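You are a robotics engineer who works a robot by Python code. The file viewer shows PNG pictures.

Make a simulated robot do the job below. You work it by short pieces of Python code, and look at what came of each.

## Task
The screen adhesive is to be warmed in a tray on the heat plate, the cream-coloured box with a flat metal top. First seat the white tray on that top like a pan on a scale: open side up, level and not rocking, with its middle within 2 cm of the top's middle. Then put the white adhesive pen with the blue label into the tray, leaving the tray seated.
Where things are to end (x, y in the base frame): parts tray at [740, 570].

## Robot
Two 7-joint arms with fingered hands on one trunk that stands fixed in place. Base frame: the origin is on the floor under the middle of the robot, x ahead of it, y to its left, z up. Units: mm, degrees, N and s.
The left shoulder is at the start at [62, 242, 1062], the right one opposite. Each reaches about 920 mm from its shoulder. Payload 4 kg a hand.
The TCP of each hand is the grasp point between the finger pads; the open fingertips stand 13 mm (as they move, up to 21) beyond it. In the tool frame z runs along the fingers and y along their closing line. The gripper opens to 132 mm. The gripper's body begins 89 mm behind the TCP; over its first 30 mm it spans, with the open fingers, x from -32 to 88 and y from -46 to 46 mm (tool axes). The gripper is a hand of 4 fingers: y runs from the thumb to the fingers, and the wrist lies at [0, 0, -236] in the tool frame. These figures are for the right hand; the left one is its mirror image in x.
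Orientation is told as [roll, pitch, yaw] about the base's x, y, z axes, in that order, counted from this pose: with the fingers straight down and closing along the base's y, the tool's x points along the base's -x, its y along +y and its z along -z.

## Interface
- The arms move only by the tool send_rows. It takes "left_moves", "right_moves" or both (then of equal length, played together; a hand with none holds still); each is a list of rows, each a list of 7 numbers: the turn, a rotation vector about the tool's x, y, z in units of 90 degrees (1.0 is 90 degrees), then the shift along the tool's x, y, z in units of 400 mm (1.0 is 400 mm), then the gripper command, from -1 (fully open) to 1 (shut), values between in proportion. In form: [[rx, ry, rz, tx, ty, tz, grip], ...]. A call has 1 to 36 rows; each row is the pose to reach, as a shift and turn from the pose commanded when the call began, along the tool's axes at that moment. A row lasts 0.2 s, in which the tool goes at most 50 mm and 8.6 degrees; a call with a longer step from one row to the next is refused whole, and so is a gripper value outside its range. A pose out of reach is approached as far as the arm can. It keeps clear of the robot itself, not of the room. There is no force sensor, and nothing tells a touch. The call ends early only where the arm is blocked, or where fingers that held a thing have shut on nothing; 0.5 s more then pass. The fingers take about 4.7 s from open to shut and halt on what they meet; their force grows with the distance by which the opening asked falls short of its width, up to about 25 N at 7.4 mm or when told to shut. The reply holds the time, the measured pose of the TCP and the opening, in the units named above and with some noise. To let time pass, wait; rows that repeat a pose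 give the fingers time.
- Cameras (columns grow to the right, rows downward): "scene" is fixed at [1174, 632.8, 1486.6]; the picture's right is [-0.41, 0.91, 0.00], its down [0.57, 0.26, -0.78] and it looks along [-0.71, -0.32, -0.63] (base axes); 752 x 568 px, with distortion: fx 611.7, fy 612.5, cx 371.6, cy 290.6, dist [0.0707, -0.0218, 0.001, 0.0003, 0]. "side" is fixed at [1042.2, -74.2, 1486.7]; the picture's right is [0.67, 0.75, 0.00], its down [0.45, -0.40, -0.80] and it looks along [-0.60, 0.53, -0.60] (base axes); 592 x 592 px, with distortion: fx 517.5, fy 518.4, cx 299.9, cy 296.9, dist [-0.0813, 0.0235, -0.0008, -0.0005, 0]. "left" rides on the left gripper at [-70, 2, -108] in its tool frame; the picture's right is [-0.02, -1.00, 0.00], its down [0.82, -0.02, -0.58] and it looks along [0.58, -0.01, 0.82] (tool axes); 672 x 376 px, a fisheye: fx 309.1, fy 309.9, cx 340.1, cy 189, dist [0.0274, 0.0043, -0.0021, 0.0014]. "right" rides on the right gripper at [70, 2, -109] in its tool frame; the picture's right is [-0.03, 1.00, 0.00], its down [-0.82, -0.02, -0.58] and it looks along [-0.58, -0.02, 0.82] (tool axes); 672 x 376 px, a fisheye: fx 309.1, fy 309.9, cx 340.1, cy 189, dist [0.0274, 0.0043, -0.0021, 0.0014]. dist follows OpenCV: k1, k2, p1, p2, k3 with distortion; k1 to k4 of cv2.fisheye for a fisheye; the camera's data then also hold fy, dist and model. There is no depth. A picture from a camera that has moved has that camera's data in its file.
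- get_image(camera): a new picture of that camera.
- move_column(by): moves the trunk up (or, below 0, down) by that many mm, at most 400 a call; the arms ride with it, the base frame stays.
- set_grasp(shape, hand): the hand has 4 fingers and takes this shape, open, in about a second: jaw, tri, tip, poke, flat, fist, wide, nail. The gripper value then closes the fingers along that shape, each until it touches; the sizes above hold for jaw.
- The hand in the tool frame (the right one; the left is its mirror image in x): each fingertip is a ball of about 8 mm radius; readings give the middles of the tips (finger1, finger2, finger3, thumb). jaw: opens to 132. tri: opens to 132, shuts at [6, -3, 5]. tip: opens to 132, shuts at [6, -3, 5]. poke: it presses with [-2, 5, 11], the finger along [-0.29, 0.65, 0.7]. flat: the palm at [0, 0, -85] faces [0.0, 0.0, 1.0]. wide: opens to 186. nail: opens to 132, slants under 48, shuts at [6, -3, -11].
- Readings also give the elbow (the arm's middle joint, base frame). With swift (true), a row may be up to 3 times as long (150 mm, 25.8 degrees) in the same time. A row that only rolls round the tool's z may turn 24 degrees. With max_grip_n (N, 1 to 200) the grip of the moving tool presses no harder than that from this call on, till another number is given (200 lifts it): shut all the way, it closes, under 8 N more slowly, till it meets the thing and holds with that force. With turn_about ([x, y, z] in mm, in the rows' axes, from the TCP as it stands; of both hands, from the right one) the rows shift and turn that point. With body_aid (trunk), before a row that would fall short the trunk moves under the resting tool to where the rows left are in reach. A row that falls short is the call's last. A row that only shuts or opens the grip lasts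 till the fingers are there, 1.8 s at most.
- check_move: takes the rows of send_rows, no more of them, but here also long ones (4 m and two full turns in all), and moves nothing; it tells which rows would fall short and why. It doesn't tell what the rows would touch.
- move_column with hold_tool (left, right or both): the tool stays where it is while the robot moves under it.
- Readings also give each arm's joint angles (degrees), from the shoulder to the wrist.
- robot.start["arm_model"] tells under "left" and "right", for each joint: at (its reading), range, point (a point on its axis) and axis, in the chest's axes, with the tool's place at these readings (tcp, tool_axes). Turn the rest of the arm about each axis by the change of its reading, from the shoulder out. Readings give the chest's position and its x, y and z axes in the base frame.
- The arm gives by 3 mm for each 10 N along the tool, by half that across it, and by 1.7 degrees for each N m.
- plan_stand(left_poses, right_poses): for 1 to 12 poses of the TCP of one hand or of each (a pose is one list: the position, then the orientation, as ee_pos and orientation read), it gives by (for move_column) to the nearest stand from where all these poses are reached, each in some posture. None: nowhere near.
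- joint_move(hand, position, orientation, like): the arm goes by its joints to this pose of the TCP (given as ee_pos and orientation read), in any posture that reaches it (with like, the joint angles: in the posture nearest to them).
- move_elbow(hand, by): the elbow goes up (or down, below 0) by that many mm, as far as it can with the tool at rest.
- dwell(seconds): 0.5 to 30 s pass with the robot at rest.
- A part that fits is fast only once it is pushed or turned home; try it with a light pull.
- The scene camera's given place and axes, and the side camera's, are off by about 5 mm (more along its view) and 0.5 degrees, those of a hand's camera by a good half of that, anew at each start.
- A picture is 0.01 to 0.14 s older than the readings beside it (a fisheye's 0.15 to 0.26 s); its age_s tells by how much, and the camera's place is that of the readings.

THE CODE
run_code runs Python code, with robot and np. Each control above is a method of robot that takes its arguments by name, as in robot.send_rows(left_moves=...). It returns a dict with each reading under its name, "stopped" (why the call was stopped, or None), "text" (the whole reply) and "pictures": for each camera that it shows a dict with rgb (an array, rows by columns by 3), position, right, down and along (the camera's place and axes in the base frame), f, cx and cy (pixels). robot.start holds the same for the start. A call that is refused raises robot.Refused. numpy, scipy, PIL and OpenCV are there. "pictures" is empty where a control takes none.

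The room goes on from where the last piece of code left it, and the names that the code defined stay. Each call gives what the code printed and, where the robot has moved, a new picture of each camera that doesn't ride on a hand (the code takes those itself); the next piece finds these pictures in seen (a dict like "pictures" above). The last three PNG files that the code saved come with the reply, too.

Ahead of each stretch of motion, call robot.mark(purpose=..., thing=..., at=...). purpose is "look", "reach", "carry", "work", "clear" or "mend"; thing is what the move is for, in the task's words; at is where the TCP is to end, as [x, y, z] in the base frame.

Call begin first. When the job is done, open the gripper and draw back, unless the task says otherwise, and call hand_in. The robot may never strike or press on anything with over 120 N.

Request:
begin()

```text
The code runs in /workdir/runs/start0.
clock: 0.0
left_ee_pos: [419.2, 499.8, 1178.8]
left_orientation: [0.0, -0.1, 0.2]
left_opening: 132.0
left_shape: jaw
left_fingertips: [[-17.5, 74.0, 5.2], [17.3, 74.0, 5.4], [18.4, -74.1, 5.4], [-17.2, -74.6, 4.8]]
left_joint angles: [3.8, 130.3, 22.0, 78.8, -51.3, 108.4, -84.5]
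left_elbow: [112.9, 506.3, 1298.0]
right_ee_pos: [464.6, 77.7, 1102.5]
right_orientation: [0.0, 0.1, 0.1]
right_opening: 131.9
right_shape: jaw
right_fingertips: [[18.1, 74.1, 4.8], [-17.9, 74.1, 5.1], [-18.0, -74.1, 5.4], [17.7, -74.6, 4.8]]
right_joint angles: [119.5, -1.1, -68.4, 72.9, 104.6, -115.2, -8.9]
right_elbow: [390.9, -209.1, 1192.7]
trunk travel left (down, up): [-291.0, 465.0]
chest position: [42.9, 1.0, 1064.8]
chest axes: [[0.9865, 0.0004, -0.1638], [-0.0004, 1.0, -0.0001], [0.1638, 0.0001, 0.9865]]
at 0 s; pictures: scene, side
```

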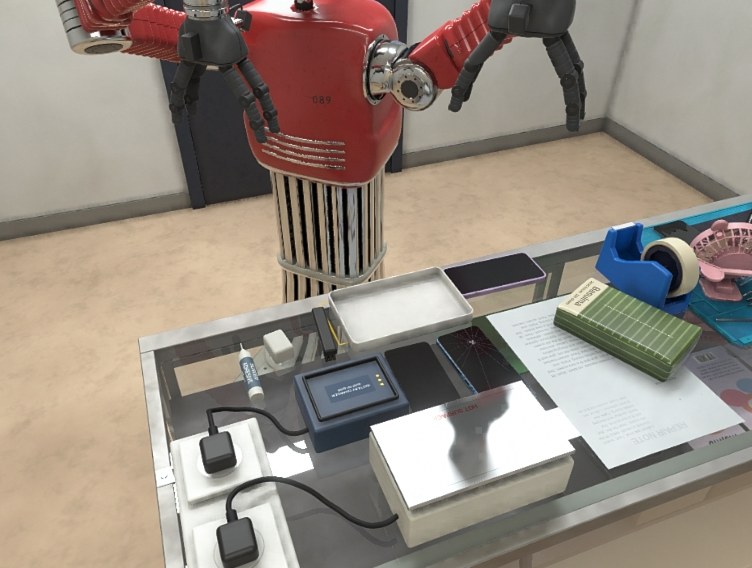

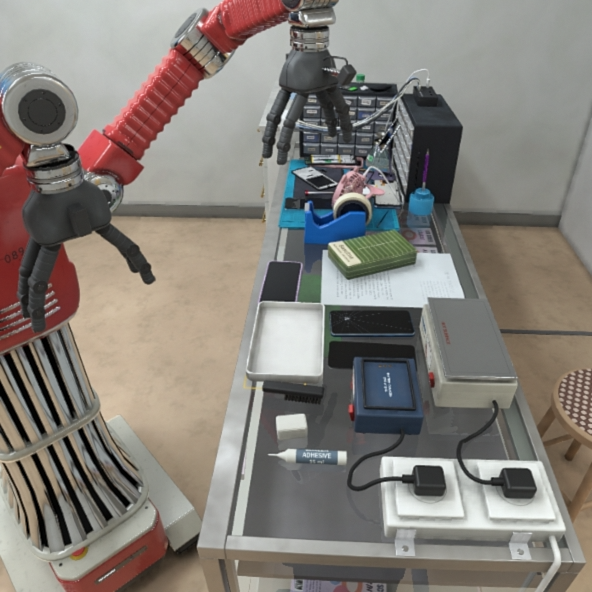

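```python
import numpy as np, cv2
from PIL import Image
print(robot.start.keys())
print(robot.start['arm_model'])
P={}
for c in ['scene','side','left','right']:
    r=robot.get_image(camera=c)
    p=r['pictures'][c]; P[c]=p
    print(c,{k:v for k,v in p.items() if k!='rgb'})
    Image.fromarray(p['rgb']).save(f'{c}0.png')
def up(img,name,box=None,s=2):
    im=Image.fromarray(img)
    if box: im=im.crop(box)
    im.resize((int(im.width*s),int(im.height*s)),Image.BICUBIC).save(name)
up(P['scene']['rgb'],'a.png',(200,230,620,568),3)
up(P['left']['rgb'],'b.png',None,2)
up(P['right']['rgb'],'c.png',None,2)
```

```text
dict_keys(['stopped', 'text', 'clock', 'left_ee_pos', 'left_orientation', 'left_opening', 'left_shape', 'left_fingertips', 'left_joint angles', 'left_elbow', 'right_ee_pos', 'right_orientation', 'right_opening', 'right_shape', 'right_fingertips', 'right_joint angles', 'right_elbow', 'trunk travel left (down, up)', 'chest position', 'chest axes', 'pictures', 'arm_model'])
{'left': {'at': [3.84, 130.28, 22.02, 78.82, -51.27, 108.43, -84.53], 'range': [[-66.0, 170.0], [-23.0, 147.0], [-147.0, 147.0], [2.0, 144.0], [-164.0, 164.0], [-115.0, 115.0], [-172.0, 172.0]], 'point': [[18.8, 170.3, 1.4], [18.8, 242.3, 1.4], [14.2, 323.2, 69.8], [31.2, 504.6, 240.2], [116.4, 519.7, 306.4], [311.6, 499.8, 410.0], [320.7, 499.8, 355.8]], 'axis': [[0.0, -1.0, -0.0001], [0.9977, 0.0, 0.0679], [0.0439, -0.7628, -0.6451], [0.422, 0.5995, -0.6801], [-0.8798, 0.0899, -0.4667], [0.0934, 0.9955, 0.0155], [-0.164, 0.0, 0.9865]], 'slides': [False, False, False, False, False, False, False], 'tcp': [350.4, 499.8, 176.9], 'tool_axes': [[-0.9865, -0.0006, -0.164], [-0.0006, 1.0, -0.0001], [0.164, 0.0, -0.9865]]}, 'right': {'at': [119.5, -1.12, -68.4, 72.88, 104.63, -115.2, -8.88], 'range':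 [[-66.0, 170.0], [-23.0, 147.0], [-147.0, 147.0], [2.0, 144.0], [-164.0, 164.0], [-115.0, 115.0], [-172.0, 172.0]], 'point': [[18.8, -170.5, 1.4], [18.8, -242.5, 1.4], [111.1, -240.4, 53.7], [320.3, -206.9, 185.3], [354.8, -121.4, 243.2], [369.7, 77.1, 341.5], [378.7, 77.1, 287.3]], 'axis': [[0.0, -1.0, -0.0001], [0.4931, 0.0001, -0.87], [0.8698, 0.0195, 0.493], [-0.4522, -0.3682, 0.8124], [0.0674, 0.8941, 0.4427], [0.9747, -0.1537, 0.162], [0.164, -0.0002, -0.9865]], 'slides': [False, False, False, False, False, False, False], 'tcp': [408.5, 77.0, 108.4], 'tool_axes': [[-0.9865, -0.0007, -0.164], [-0.0007, 1.0, -0.0003], [0.164, -0.0002, -0.9865]]}}
scene {'position': array([1174. ,  632.8, 1486.6]), 'right': array([-0.4102,  0.912 ,  0.    ]), 'down': array([ 0.5725,  0.2575, -0.7784]), 'along': array([-0.7099, -0.3193, -0.6278]), 'f': 611.7, 'cx': 371.6, 'cy': 290.6, 'fy': 612.5, 'dist': array([ 0.0707, -0.0218,  0.001 ,  0.0003,  0.    ]), 'model': 'radial', 'age_s': 0.074}
side {'position': array([1042.2,  -74.2, 1486.7]), 'right': array([0.6657, 0.7462, 0.    ]), 'down': array([ 0.4457, -0.3976, -0.802 ]), 'along': array([-0.5985,  0.5339, -0.5973]), 'f': 517.5, 'cx': 299.9, 'cy': 296.9, 'fy': 518.4, 'dist': array([-0.0813,  0.0235, -0.0008, -0.0005,  0.    ]), 'model': 'radial', 'age_s': 0.077}
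left {'position': array([ 488.2,  500.7, 1287.3]), 'right': array([ 2.600e-02, -9.997e-01, -3.000e-04]), 'down': array([-0.8157, -0.0214,  0.5781]), 'along': array([-0.5779, -0.0148, -0.816 ]), 'f': 309.1, 'cx': 340.1, 'cy': 189.0, 'fy': 309.9, 'dist': array([ 0.0274,  0.0043, -0.0021,  0.0014]), 'model': 'fisheye', 'age_s': 0.194}
right {'position': array([ 393.6,   79.1, 1209.9]), 'right': array([0.0247, 0.9997, 0.001 ]), 'down': array([ 0.8166, -0.0208,  0.5769]), 'along': array([ 0.5767, -0.0135, -0.8169]), 'f': 309.1, 'cx': 340.1, 'cy': 189.0, 'fy': 309.9, 'dist': array([ 0.0274,  0.0043, -0.0021,  0.0014]), 'model': 'fisheye', 'age_s': 0.187}
at 0 s; pictures: a.png, b.png, c.png
```

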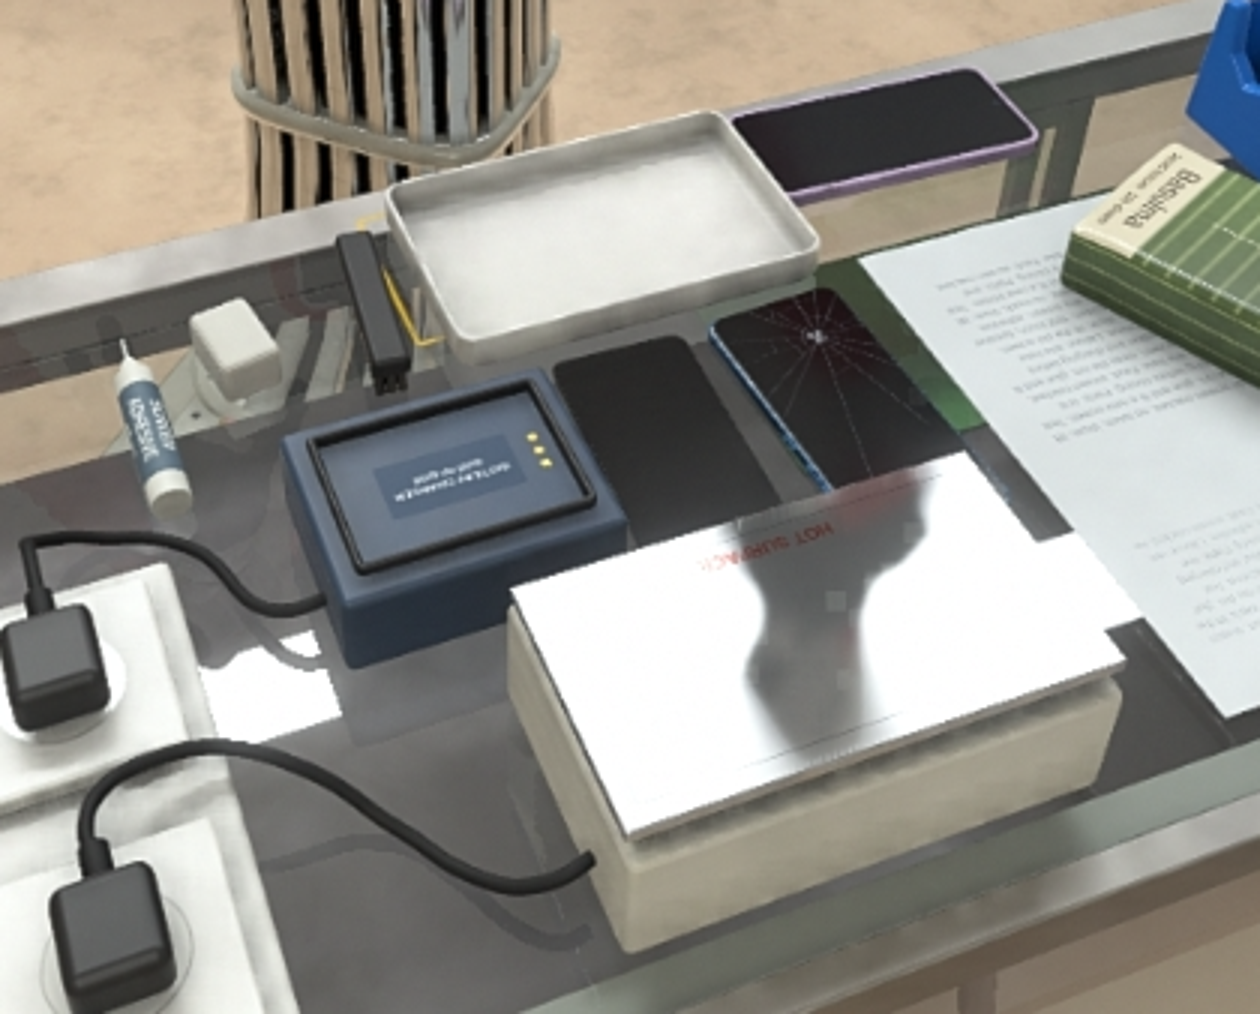

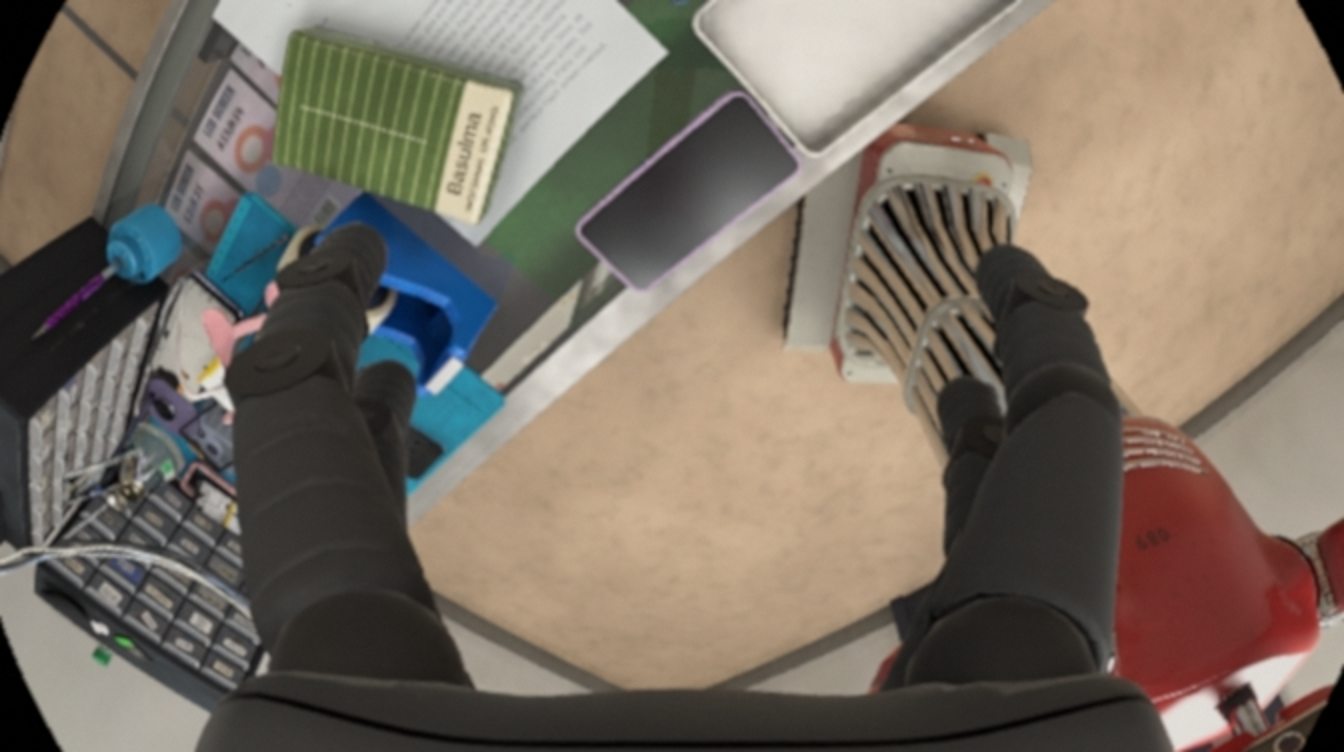

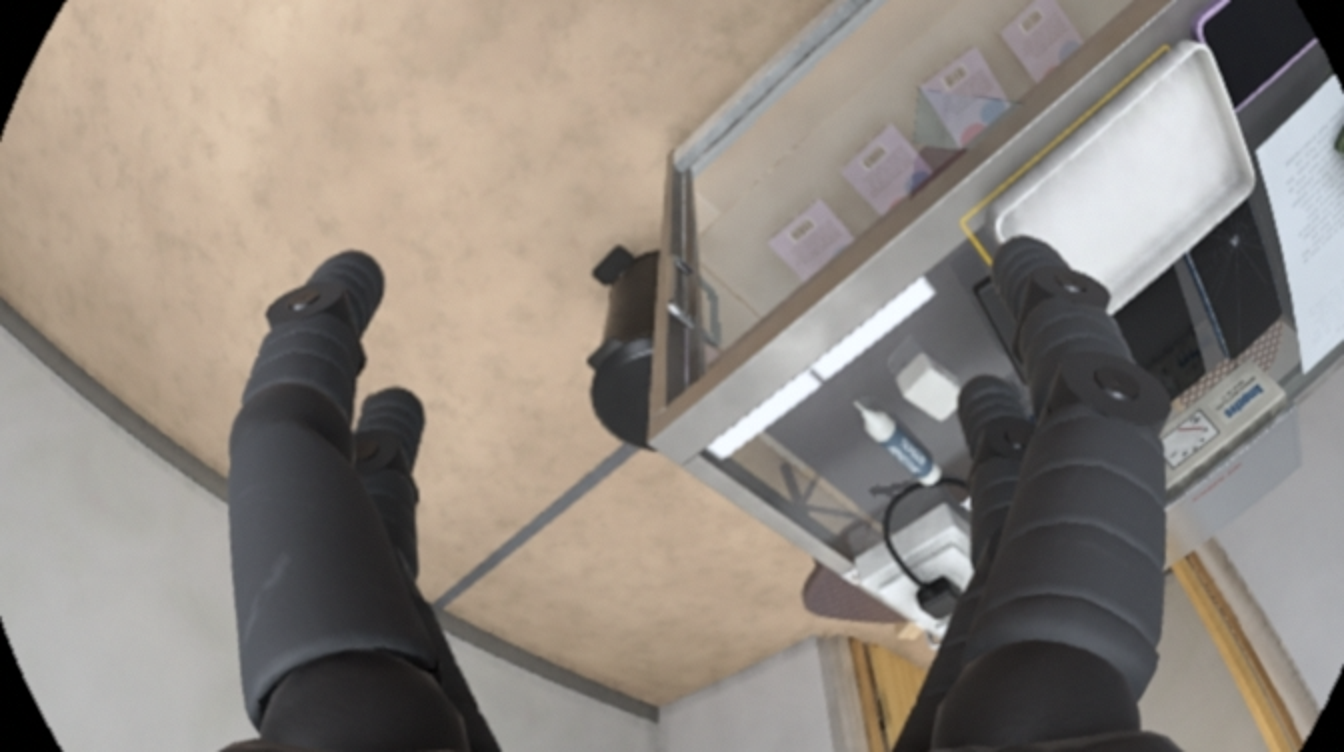

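```python
def avgpic(c,n=6):
    ps=[robot.get_image(camera=c)['pictures'][c] for _ in range(n)]
    p=dict(ps[-1]); p['rgb']=np.mean([q['rgb'].astype(float) for q in ps],0).round().astype(np.uint8)
    for k in ['position','right','down','along']: p[k]=np.mean([q[k] for q in ps],0)
    return p
for c in P: P[c]=avgpic(c)
def grid(img,name,box,s=6,step=10,pts=None):
    im=Image.fromarray(img).crop(box)
    a=np.array(im.resize((im.width*s,im.height*s),Image.BICUBIC))
    for x in range((box[0]+step-1)//step*step,box[2],step):
        X=int((x-box[0]+.5)*s); cv2.line(a,(X,0),(X,8),(255,0,0),1)
        if x%(2*step)==0: cv2.putText(a,str(x),(X-14,22),0,0.45,(255,0,0),1)
    for y in range((box[1]+step-1)//step*step,box[3],step):
        Y=int((y-box[1]+.5)*s); cv2.line(a,(0,Y),(8,Y),(255,0,0),1)
        if y%(2*step)==0: cv2.putText(a,str(y),(10,Y+4),0,0.45,(255,0,0),1)
    if pts is not None:
        for q in pts:
            cv2.circle(a,(int(round((q[0]-box[0]+.5)*s)),int(round((q[1]-box[1]+.5)*s))),1,(255,0,0),-1)
    Image.fromarray(a).save(name)
grid(P['side']['rgb'],'a.png',(230,250,400,480),6)
grid(P['side']['rgb'],'b.png',(380,280,540,430),7)
grid(P['scene']['rgb'],'c.png',(300,240,500,380),7)
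```

```text
at 0 s; pictures: a.png, b.png, c.png
```

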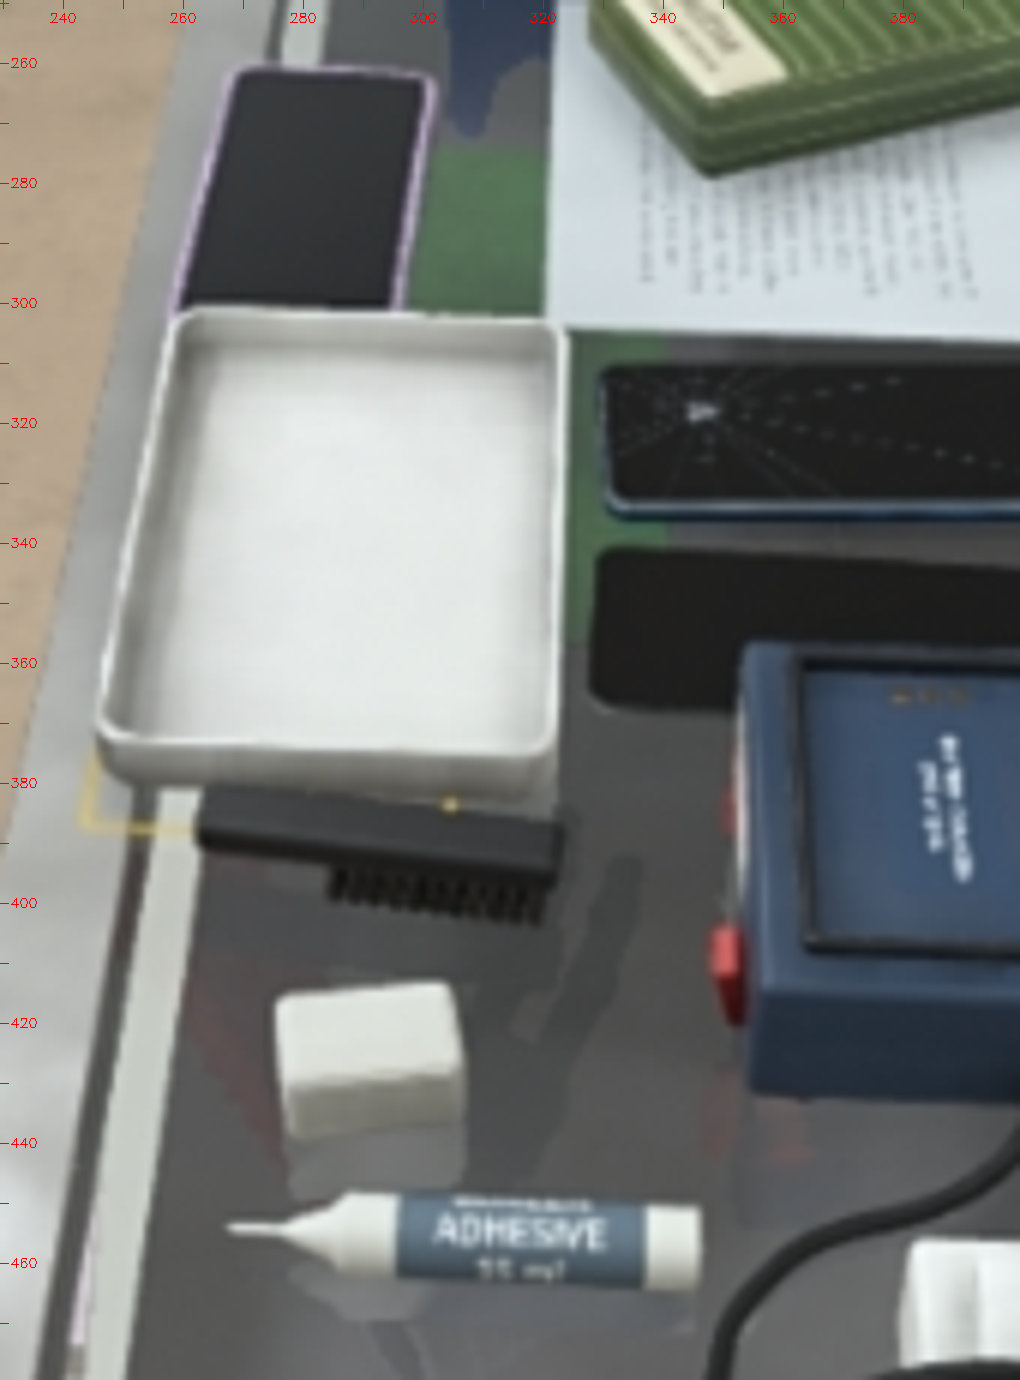

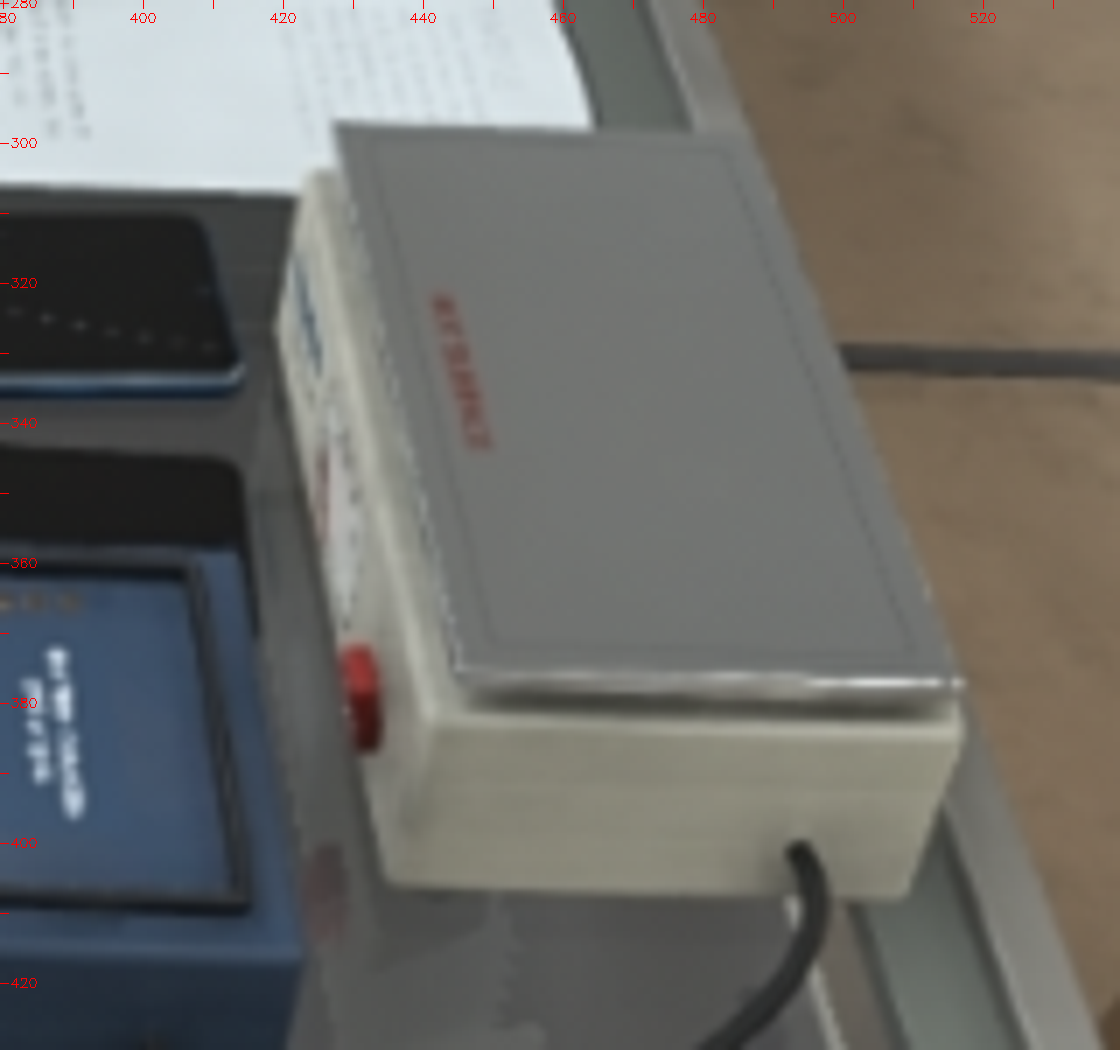

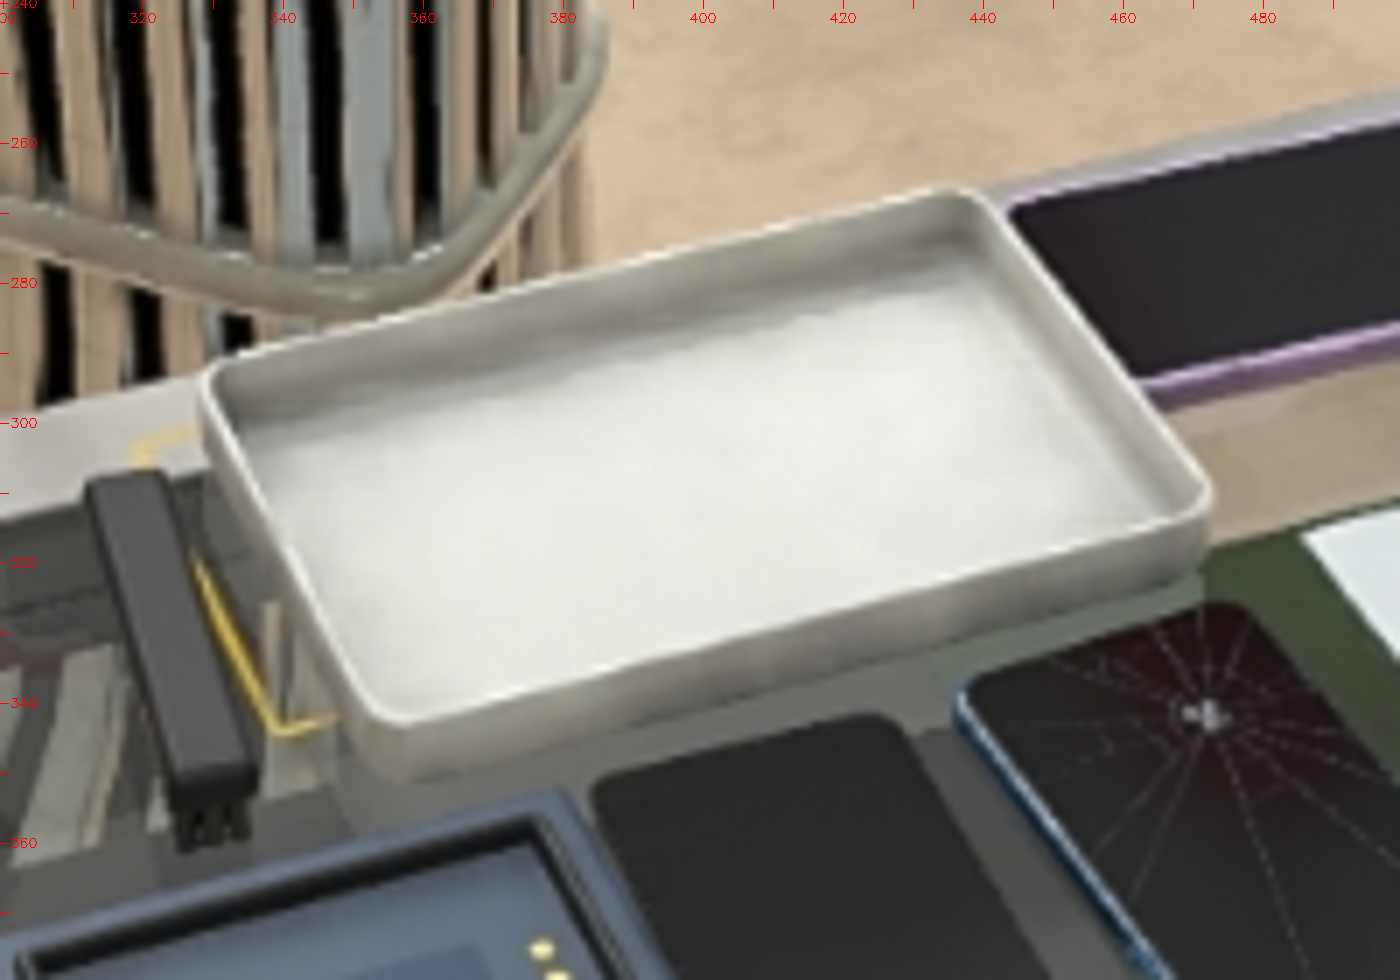

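```python
def KD(p): return np.array([[p['f'],0,p['cx']],[0,p['fy'],p['cy']],[0,0,1.]]),np.array(p['dist'],float)
def RC(p): return np.array([p['right'],p['down'],p['along']],float)
def ray(p,uv):
    K,D=KD(p); u=np.array(uv,float).reshape(1,1,2)
    n=(cv2.fisheye.undistortPoints(u,K,D) if p['model']=='fisheye' else cv2.undistortPoints(u,K,D)).ravel()
    d=RC(p).T@np.array([n[0],n[1],1]); return np.array(p['position'],float),d/np.linalg.norm(d)
def proj(p,X):
    K,D=KD(p); X=np.array(X,float).reshape(-1,3)
    c=((X-p['position'])@RC(p).T).reshape(-1,1,3)
    z=np.zeros(3)
    return (cv2.fisheye.projectPoints(c,z,z,K,D)[0] if p['model']=='fisheye' else cv2.projectPoints(c,z,z,K,D)[0]).reshape(-1,2)
def tri(obs):
    A=np.zeros((3,3));b=np.zeros(3);rs=[]
    for p,uv in obs:
        o,d=ray(p,uv);M=np.eye(3)-np.outer(d,d);A+=M;b+=M@o;rs.append((o,M))
    X=np.linalg.solve(A,b); return X.round(1),[round(float(np.linalg.norm(M@(X-o))),1) for o,M in rs]
def onz(p,uv,z):
    o,d=ray(p,uv); return (o+d*(z-o[2])/d[2]).round(1)
S,D_,L,R_=P['scene'],P['side'],P['left'],P['right']
f=lambda x,y,b,s:((x/s-.5+b[0]),(y/s-.5+b[1]))
sa=lambda x,y:f(x,y,(200,230),3); sc=lambda x,y:f(x,y,(300,240),7)
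da=lambda x,y:f(x,y,(230,250),6); db=lambda x,y:f(x,y,(380,280),7)
h=lambda x,y:f(x,y,(0,0),2)
pts={
'plate1':[(S,sa(511,588)),(D_,db(457,668))],
'plate2':[(S,sa(628,834)),(D_,db(962,681))],
'plate3':[(S,sa(1125,658)),(D_,db(745,133))],
'plate4':[(S,sa(966,453)),(D_,db(335,122))],
'boxbot2':[(S,sa(626,953)),(D_,db(908,898))],
'crack':[(S,sc(1207,714)),(D_,da(702,411)),(R_,h(1235,240))],
'paper':[(S,sc(1302,538)),(D_,da(545,328)),(L,h(667,51)),(R_,h(1257,151))],
'yellow':[(S,sc(138,443)),(D_,da(86,826)),(R_,h(963,221))],
'pentip':[(S,sa(123,340)),(D_,da(228,1227)),(R_,h(855,403))],
'tray1':[(S,sc(207,372)),(D_,da(106,730))],
'tray2':[(S,sc(385,718)),(D_,da(545,745))],
'tray3':[(S,sc(1208,497)),(D_,da(560,326)),(L,h(696,23)),(R_,h(1252,185))],
'tray4':[(S,sc(965,190)),(D_,da(182,315)),(L,h(813,153)),(R_,h(1195,43))],
}
for k,v in pts.items(): print(k,*tri(v), tri(v[:2])[0])
grid(P['scene']['rgb'],'a.png',(350,360,600,568),5)
grid(P['right']['rgb'],'b.png',(400,0,672,260),5)
grid(P['scene']['rgb'],'c.png',(210,310,350,430),8)
```

```text
plate1 [777.1 450.4 937.7] [3.2, 3.2] [777.1 450.4 937.7]
plate2 [853.3 526.7 938.7] [3.4, 3.4] [853.3 526.7 938.7]
plate3 [715.  662.2 939.2] [2.7, 2.7] [715.  662.2 939.2]
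plate4 [640.6 588.4 938.1] [2.8, 2.8] [640.6 588.4 938.1]
boxbot2 [856.8 529.4 871.7] [4.3, 4.3] [856.8 529.4 871.7]
crack [521.6 502.9 864.2] [4.2, 5.9, 3.8] [529.3 500.4 870.5]
paper [449.2 505.6 856. ] [5.7, 4.8, 3.7, 2.6] [456.9 501.1 861.5]
yellow [528.2 254.  856.2] [4.9, 5.7, 4.4] [534.7 252.6 861.5]
pentip [664.4 196.4 864.7] [4.4, 4.7, 3.2] [667.9 195.4 868.6]
tray1 [526.8 267.4 882. ] [3.1, 3.1] [526.8 267.4 882. ]
tray2 [612.6 352.2 883.8] [3.1, 3.1] [612.6 352.2 883.8]
tray3 [470.9 488.1 877.3] [6.2, 6.0, 3.5, 1.9] [480.6 484.2 885.2]
tray4 [385.1 402.7 874.2] [7.1, 3.3, 5.6, 2.9] [393.5 399.3 882.5]
at 0 s; pictures: a.png, b.png, c.png
```

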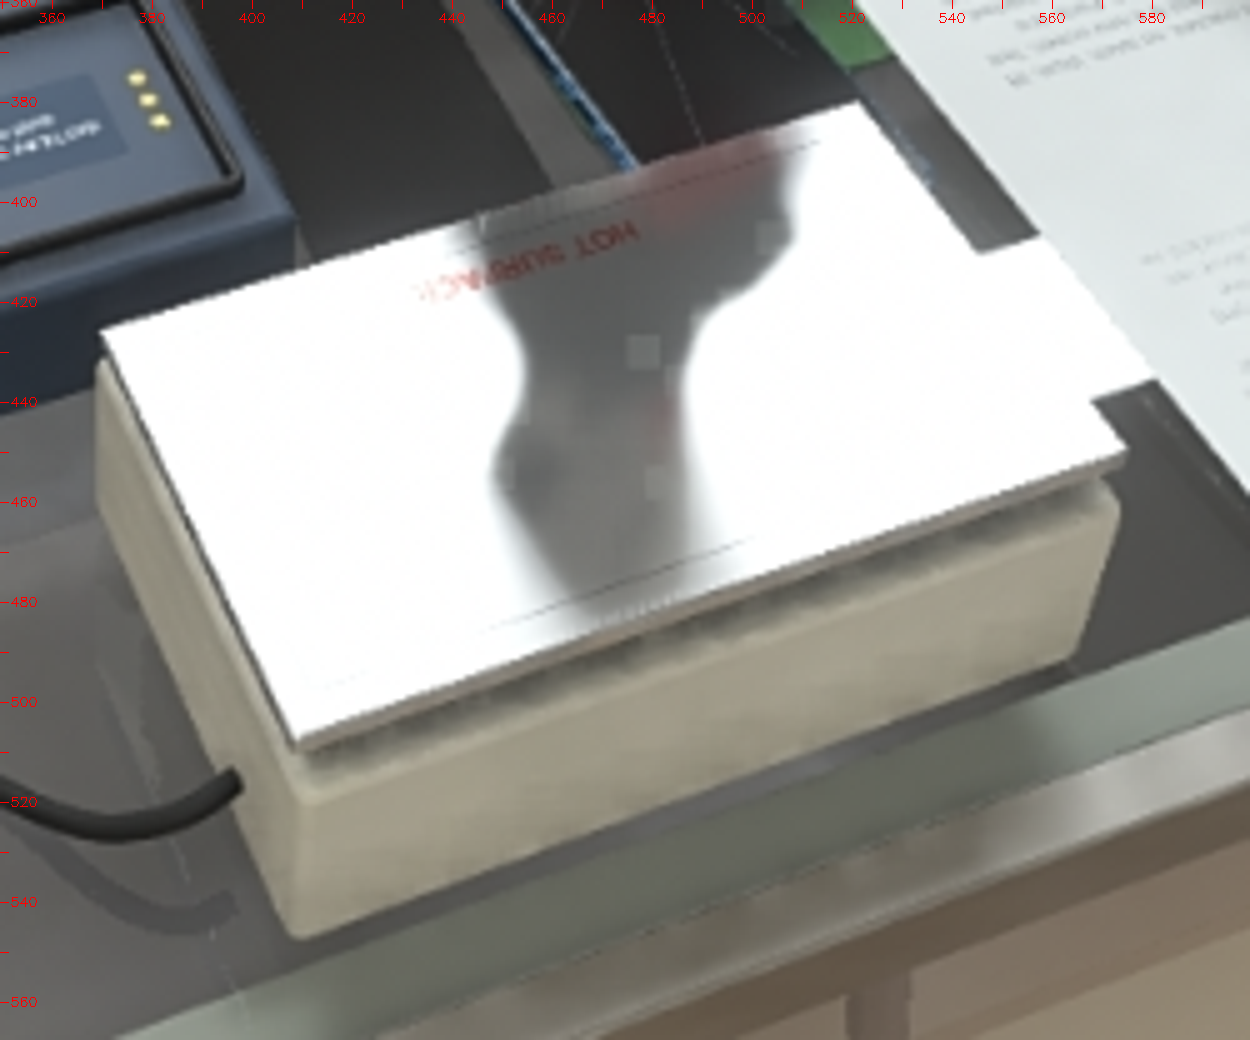

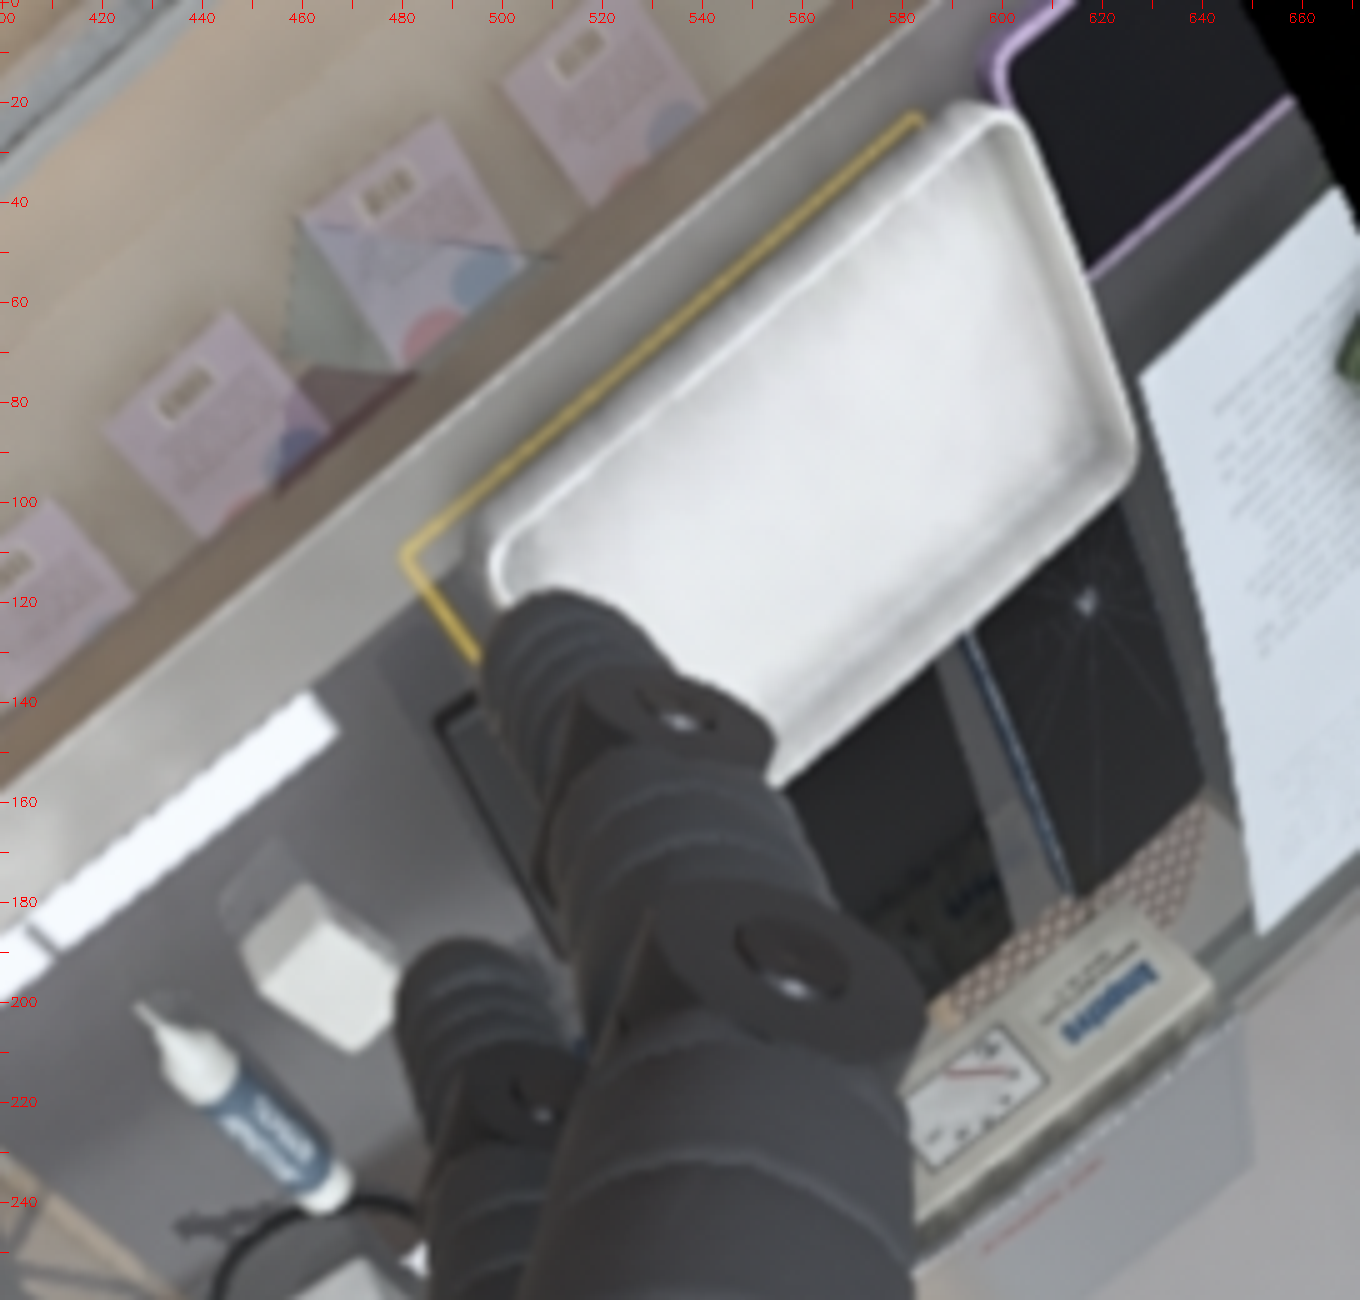

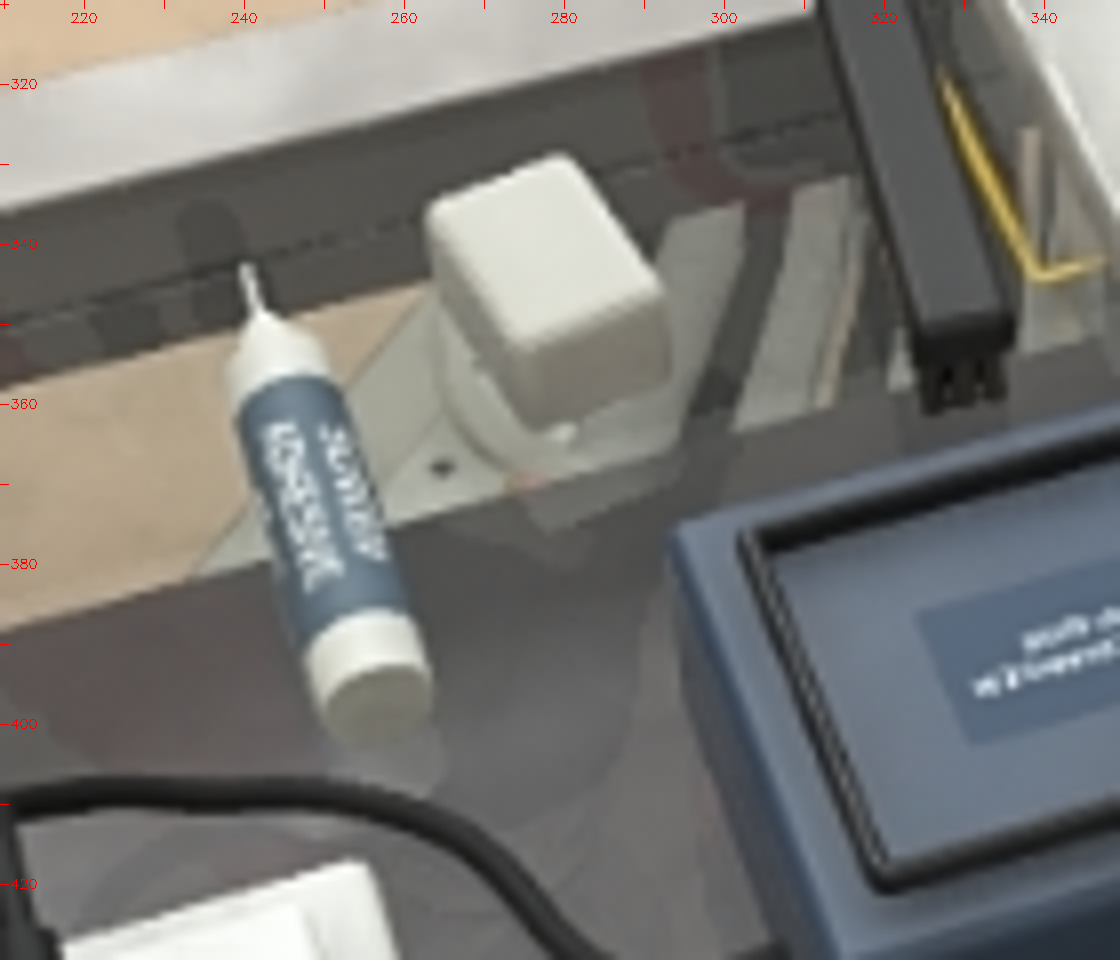

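```python
from scipy.spatial.transform import Rotation as Rot
R0=np.diag([-1.,1,-1])
def Rof(o): return Rot.from_euler('xyz',o,degrees=True).as_matrix()@R0
def oof(R): return Rot.from_matrix(R@R0.T).as_euler('xyz',degrees=True)
st=robot.start
rs=[robot.get_image(camera='side') for _ in range(8)]
print(rs[0].keys())
def tips(r,hand):
    return np.array(r[hand+'_ee_pos'])+np.array(r[hand+'_fingertips'])@Rof(r[hand+'_orientation']).T
try:
    TL=np.mean([tips(r,'left') for r in rs],0);TR=np.mean([tips(r,'right') for r in rs],0)
except Exception as e:
    print(e);TL=tips(st,'left');TR=tips(st,'right')
print(TL,TR)
T=np.vstack([TL,TR])
print(proj(S,T),proj(D_,T),proj(L,TL),proj(R_,TR))
def cat(names,out):
    ims=[Image.open(n) for n in names]
    W=sum(i.width for i in ims);H=max(i.height for i in ims)
    o=Image.new('RGB',(W,H));x=0
    for i in ims:o.paste(i,(x,0));x+=i.width
    o.save(out)
grid(S['rgb'],'t1.png',(160,70,290,160),6,pts=proj(S,T));grid(S['rgb'],'t2.png',(440,70,600,160),6,pts=proj(S,T))
grid(D_['rgb'],'t3.png',(10,250,170,345),6,pts=proj(D_,T));grid(D_['rgb'],'t4.png',(250,100,370,180),6,pts=proj(D_,T))
grid(L['rgb'],'t5.png',(140,100,230,220),5,pts=proj(L,TL));grid(L['rgb'],'t6.png',(460,100,550,220),5,pts=proj(L,TL))
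grid(R_['rgb'],'t7.png',(140,100,230,220),5,pts=proj(R_,TR));grid(R_['rgb'],'t8.png',(460,100,550,220),5,pts=proj(R_,TR))
cat(['t1.png','t2.png'],'a.png');cat(['t3.png','t4.png'],'b.png');cat(['t5.png','t6.png','t7.png','t8.png'],'c.png')
```

```text
dict_keys(['stopped', 'text', 'taken', 'pictures'])
'left_ee_pos'
[[ 436.45063418  573.86066715 1173.63055117]
 [ 401.65124826  573.73919389 1173.36981404]
 [ 401.06822211  425.63625645 1173.36789418]
 [ 436.66864914  425.26052284 1174.03002696]] [[ 446.36234874  151.76828212 1097.73159775]
 [ 482.36171548  151.83111293 1097.36876639]
 [ 482.71984924    3.63151227 1097.06859231]
 [ 447.02187785    3.06920674 1097.73089962]]
[[580.03553598 128.15318176]
 [584.90483507 117.28665528]
 [468.94732303  98.97819823]
 [460.31339771 108.41383325]
 [277.26910598 130.48471965]
 [264.40599819 140.41410356]
 [179.96754745 122.38318026]
 [194.12189233 113.25209219]] [[345.93647134 138.00020982]
 [331.8507894  133.08074857]
 [266.82843608 153.42348969]
 [280.69725607 159.26672665]
 [134.90126733 265.36154554]
 [147.5126544  276.55456075]
 [ 38.02605478 323.63290956]
 [ 27.50368247 309.64006293]] [[170.46710343 131.73988736]
 [188.41949529 195.41119609]
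 [485.23534274 202.62100856]
 [507.52571567 139.54931612]] [[509.38262446 135.82093591]
 [490.74801334 201.21956635]
 [194.21783867 207.44774576]
 [171.29086764 144.86831955]]
at 0 s; pictures: a.png, b.png, c.png
```

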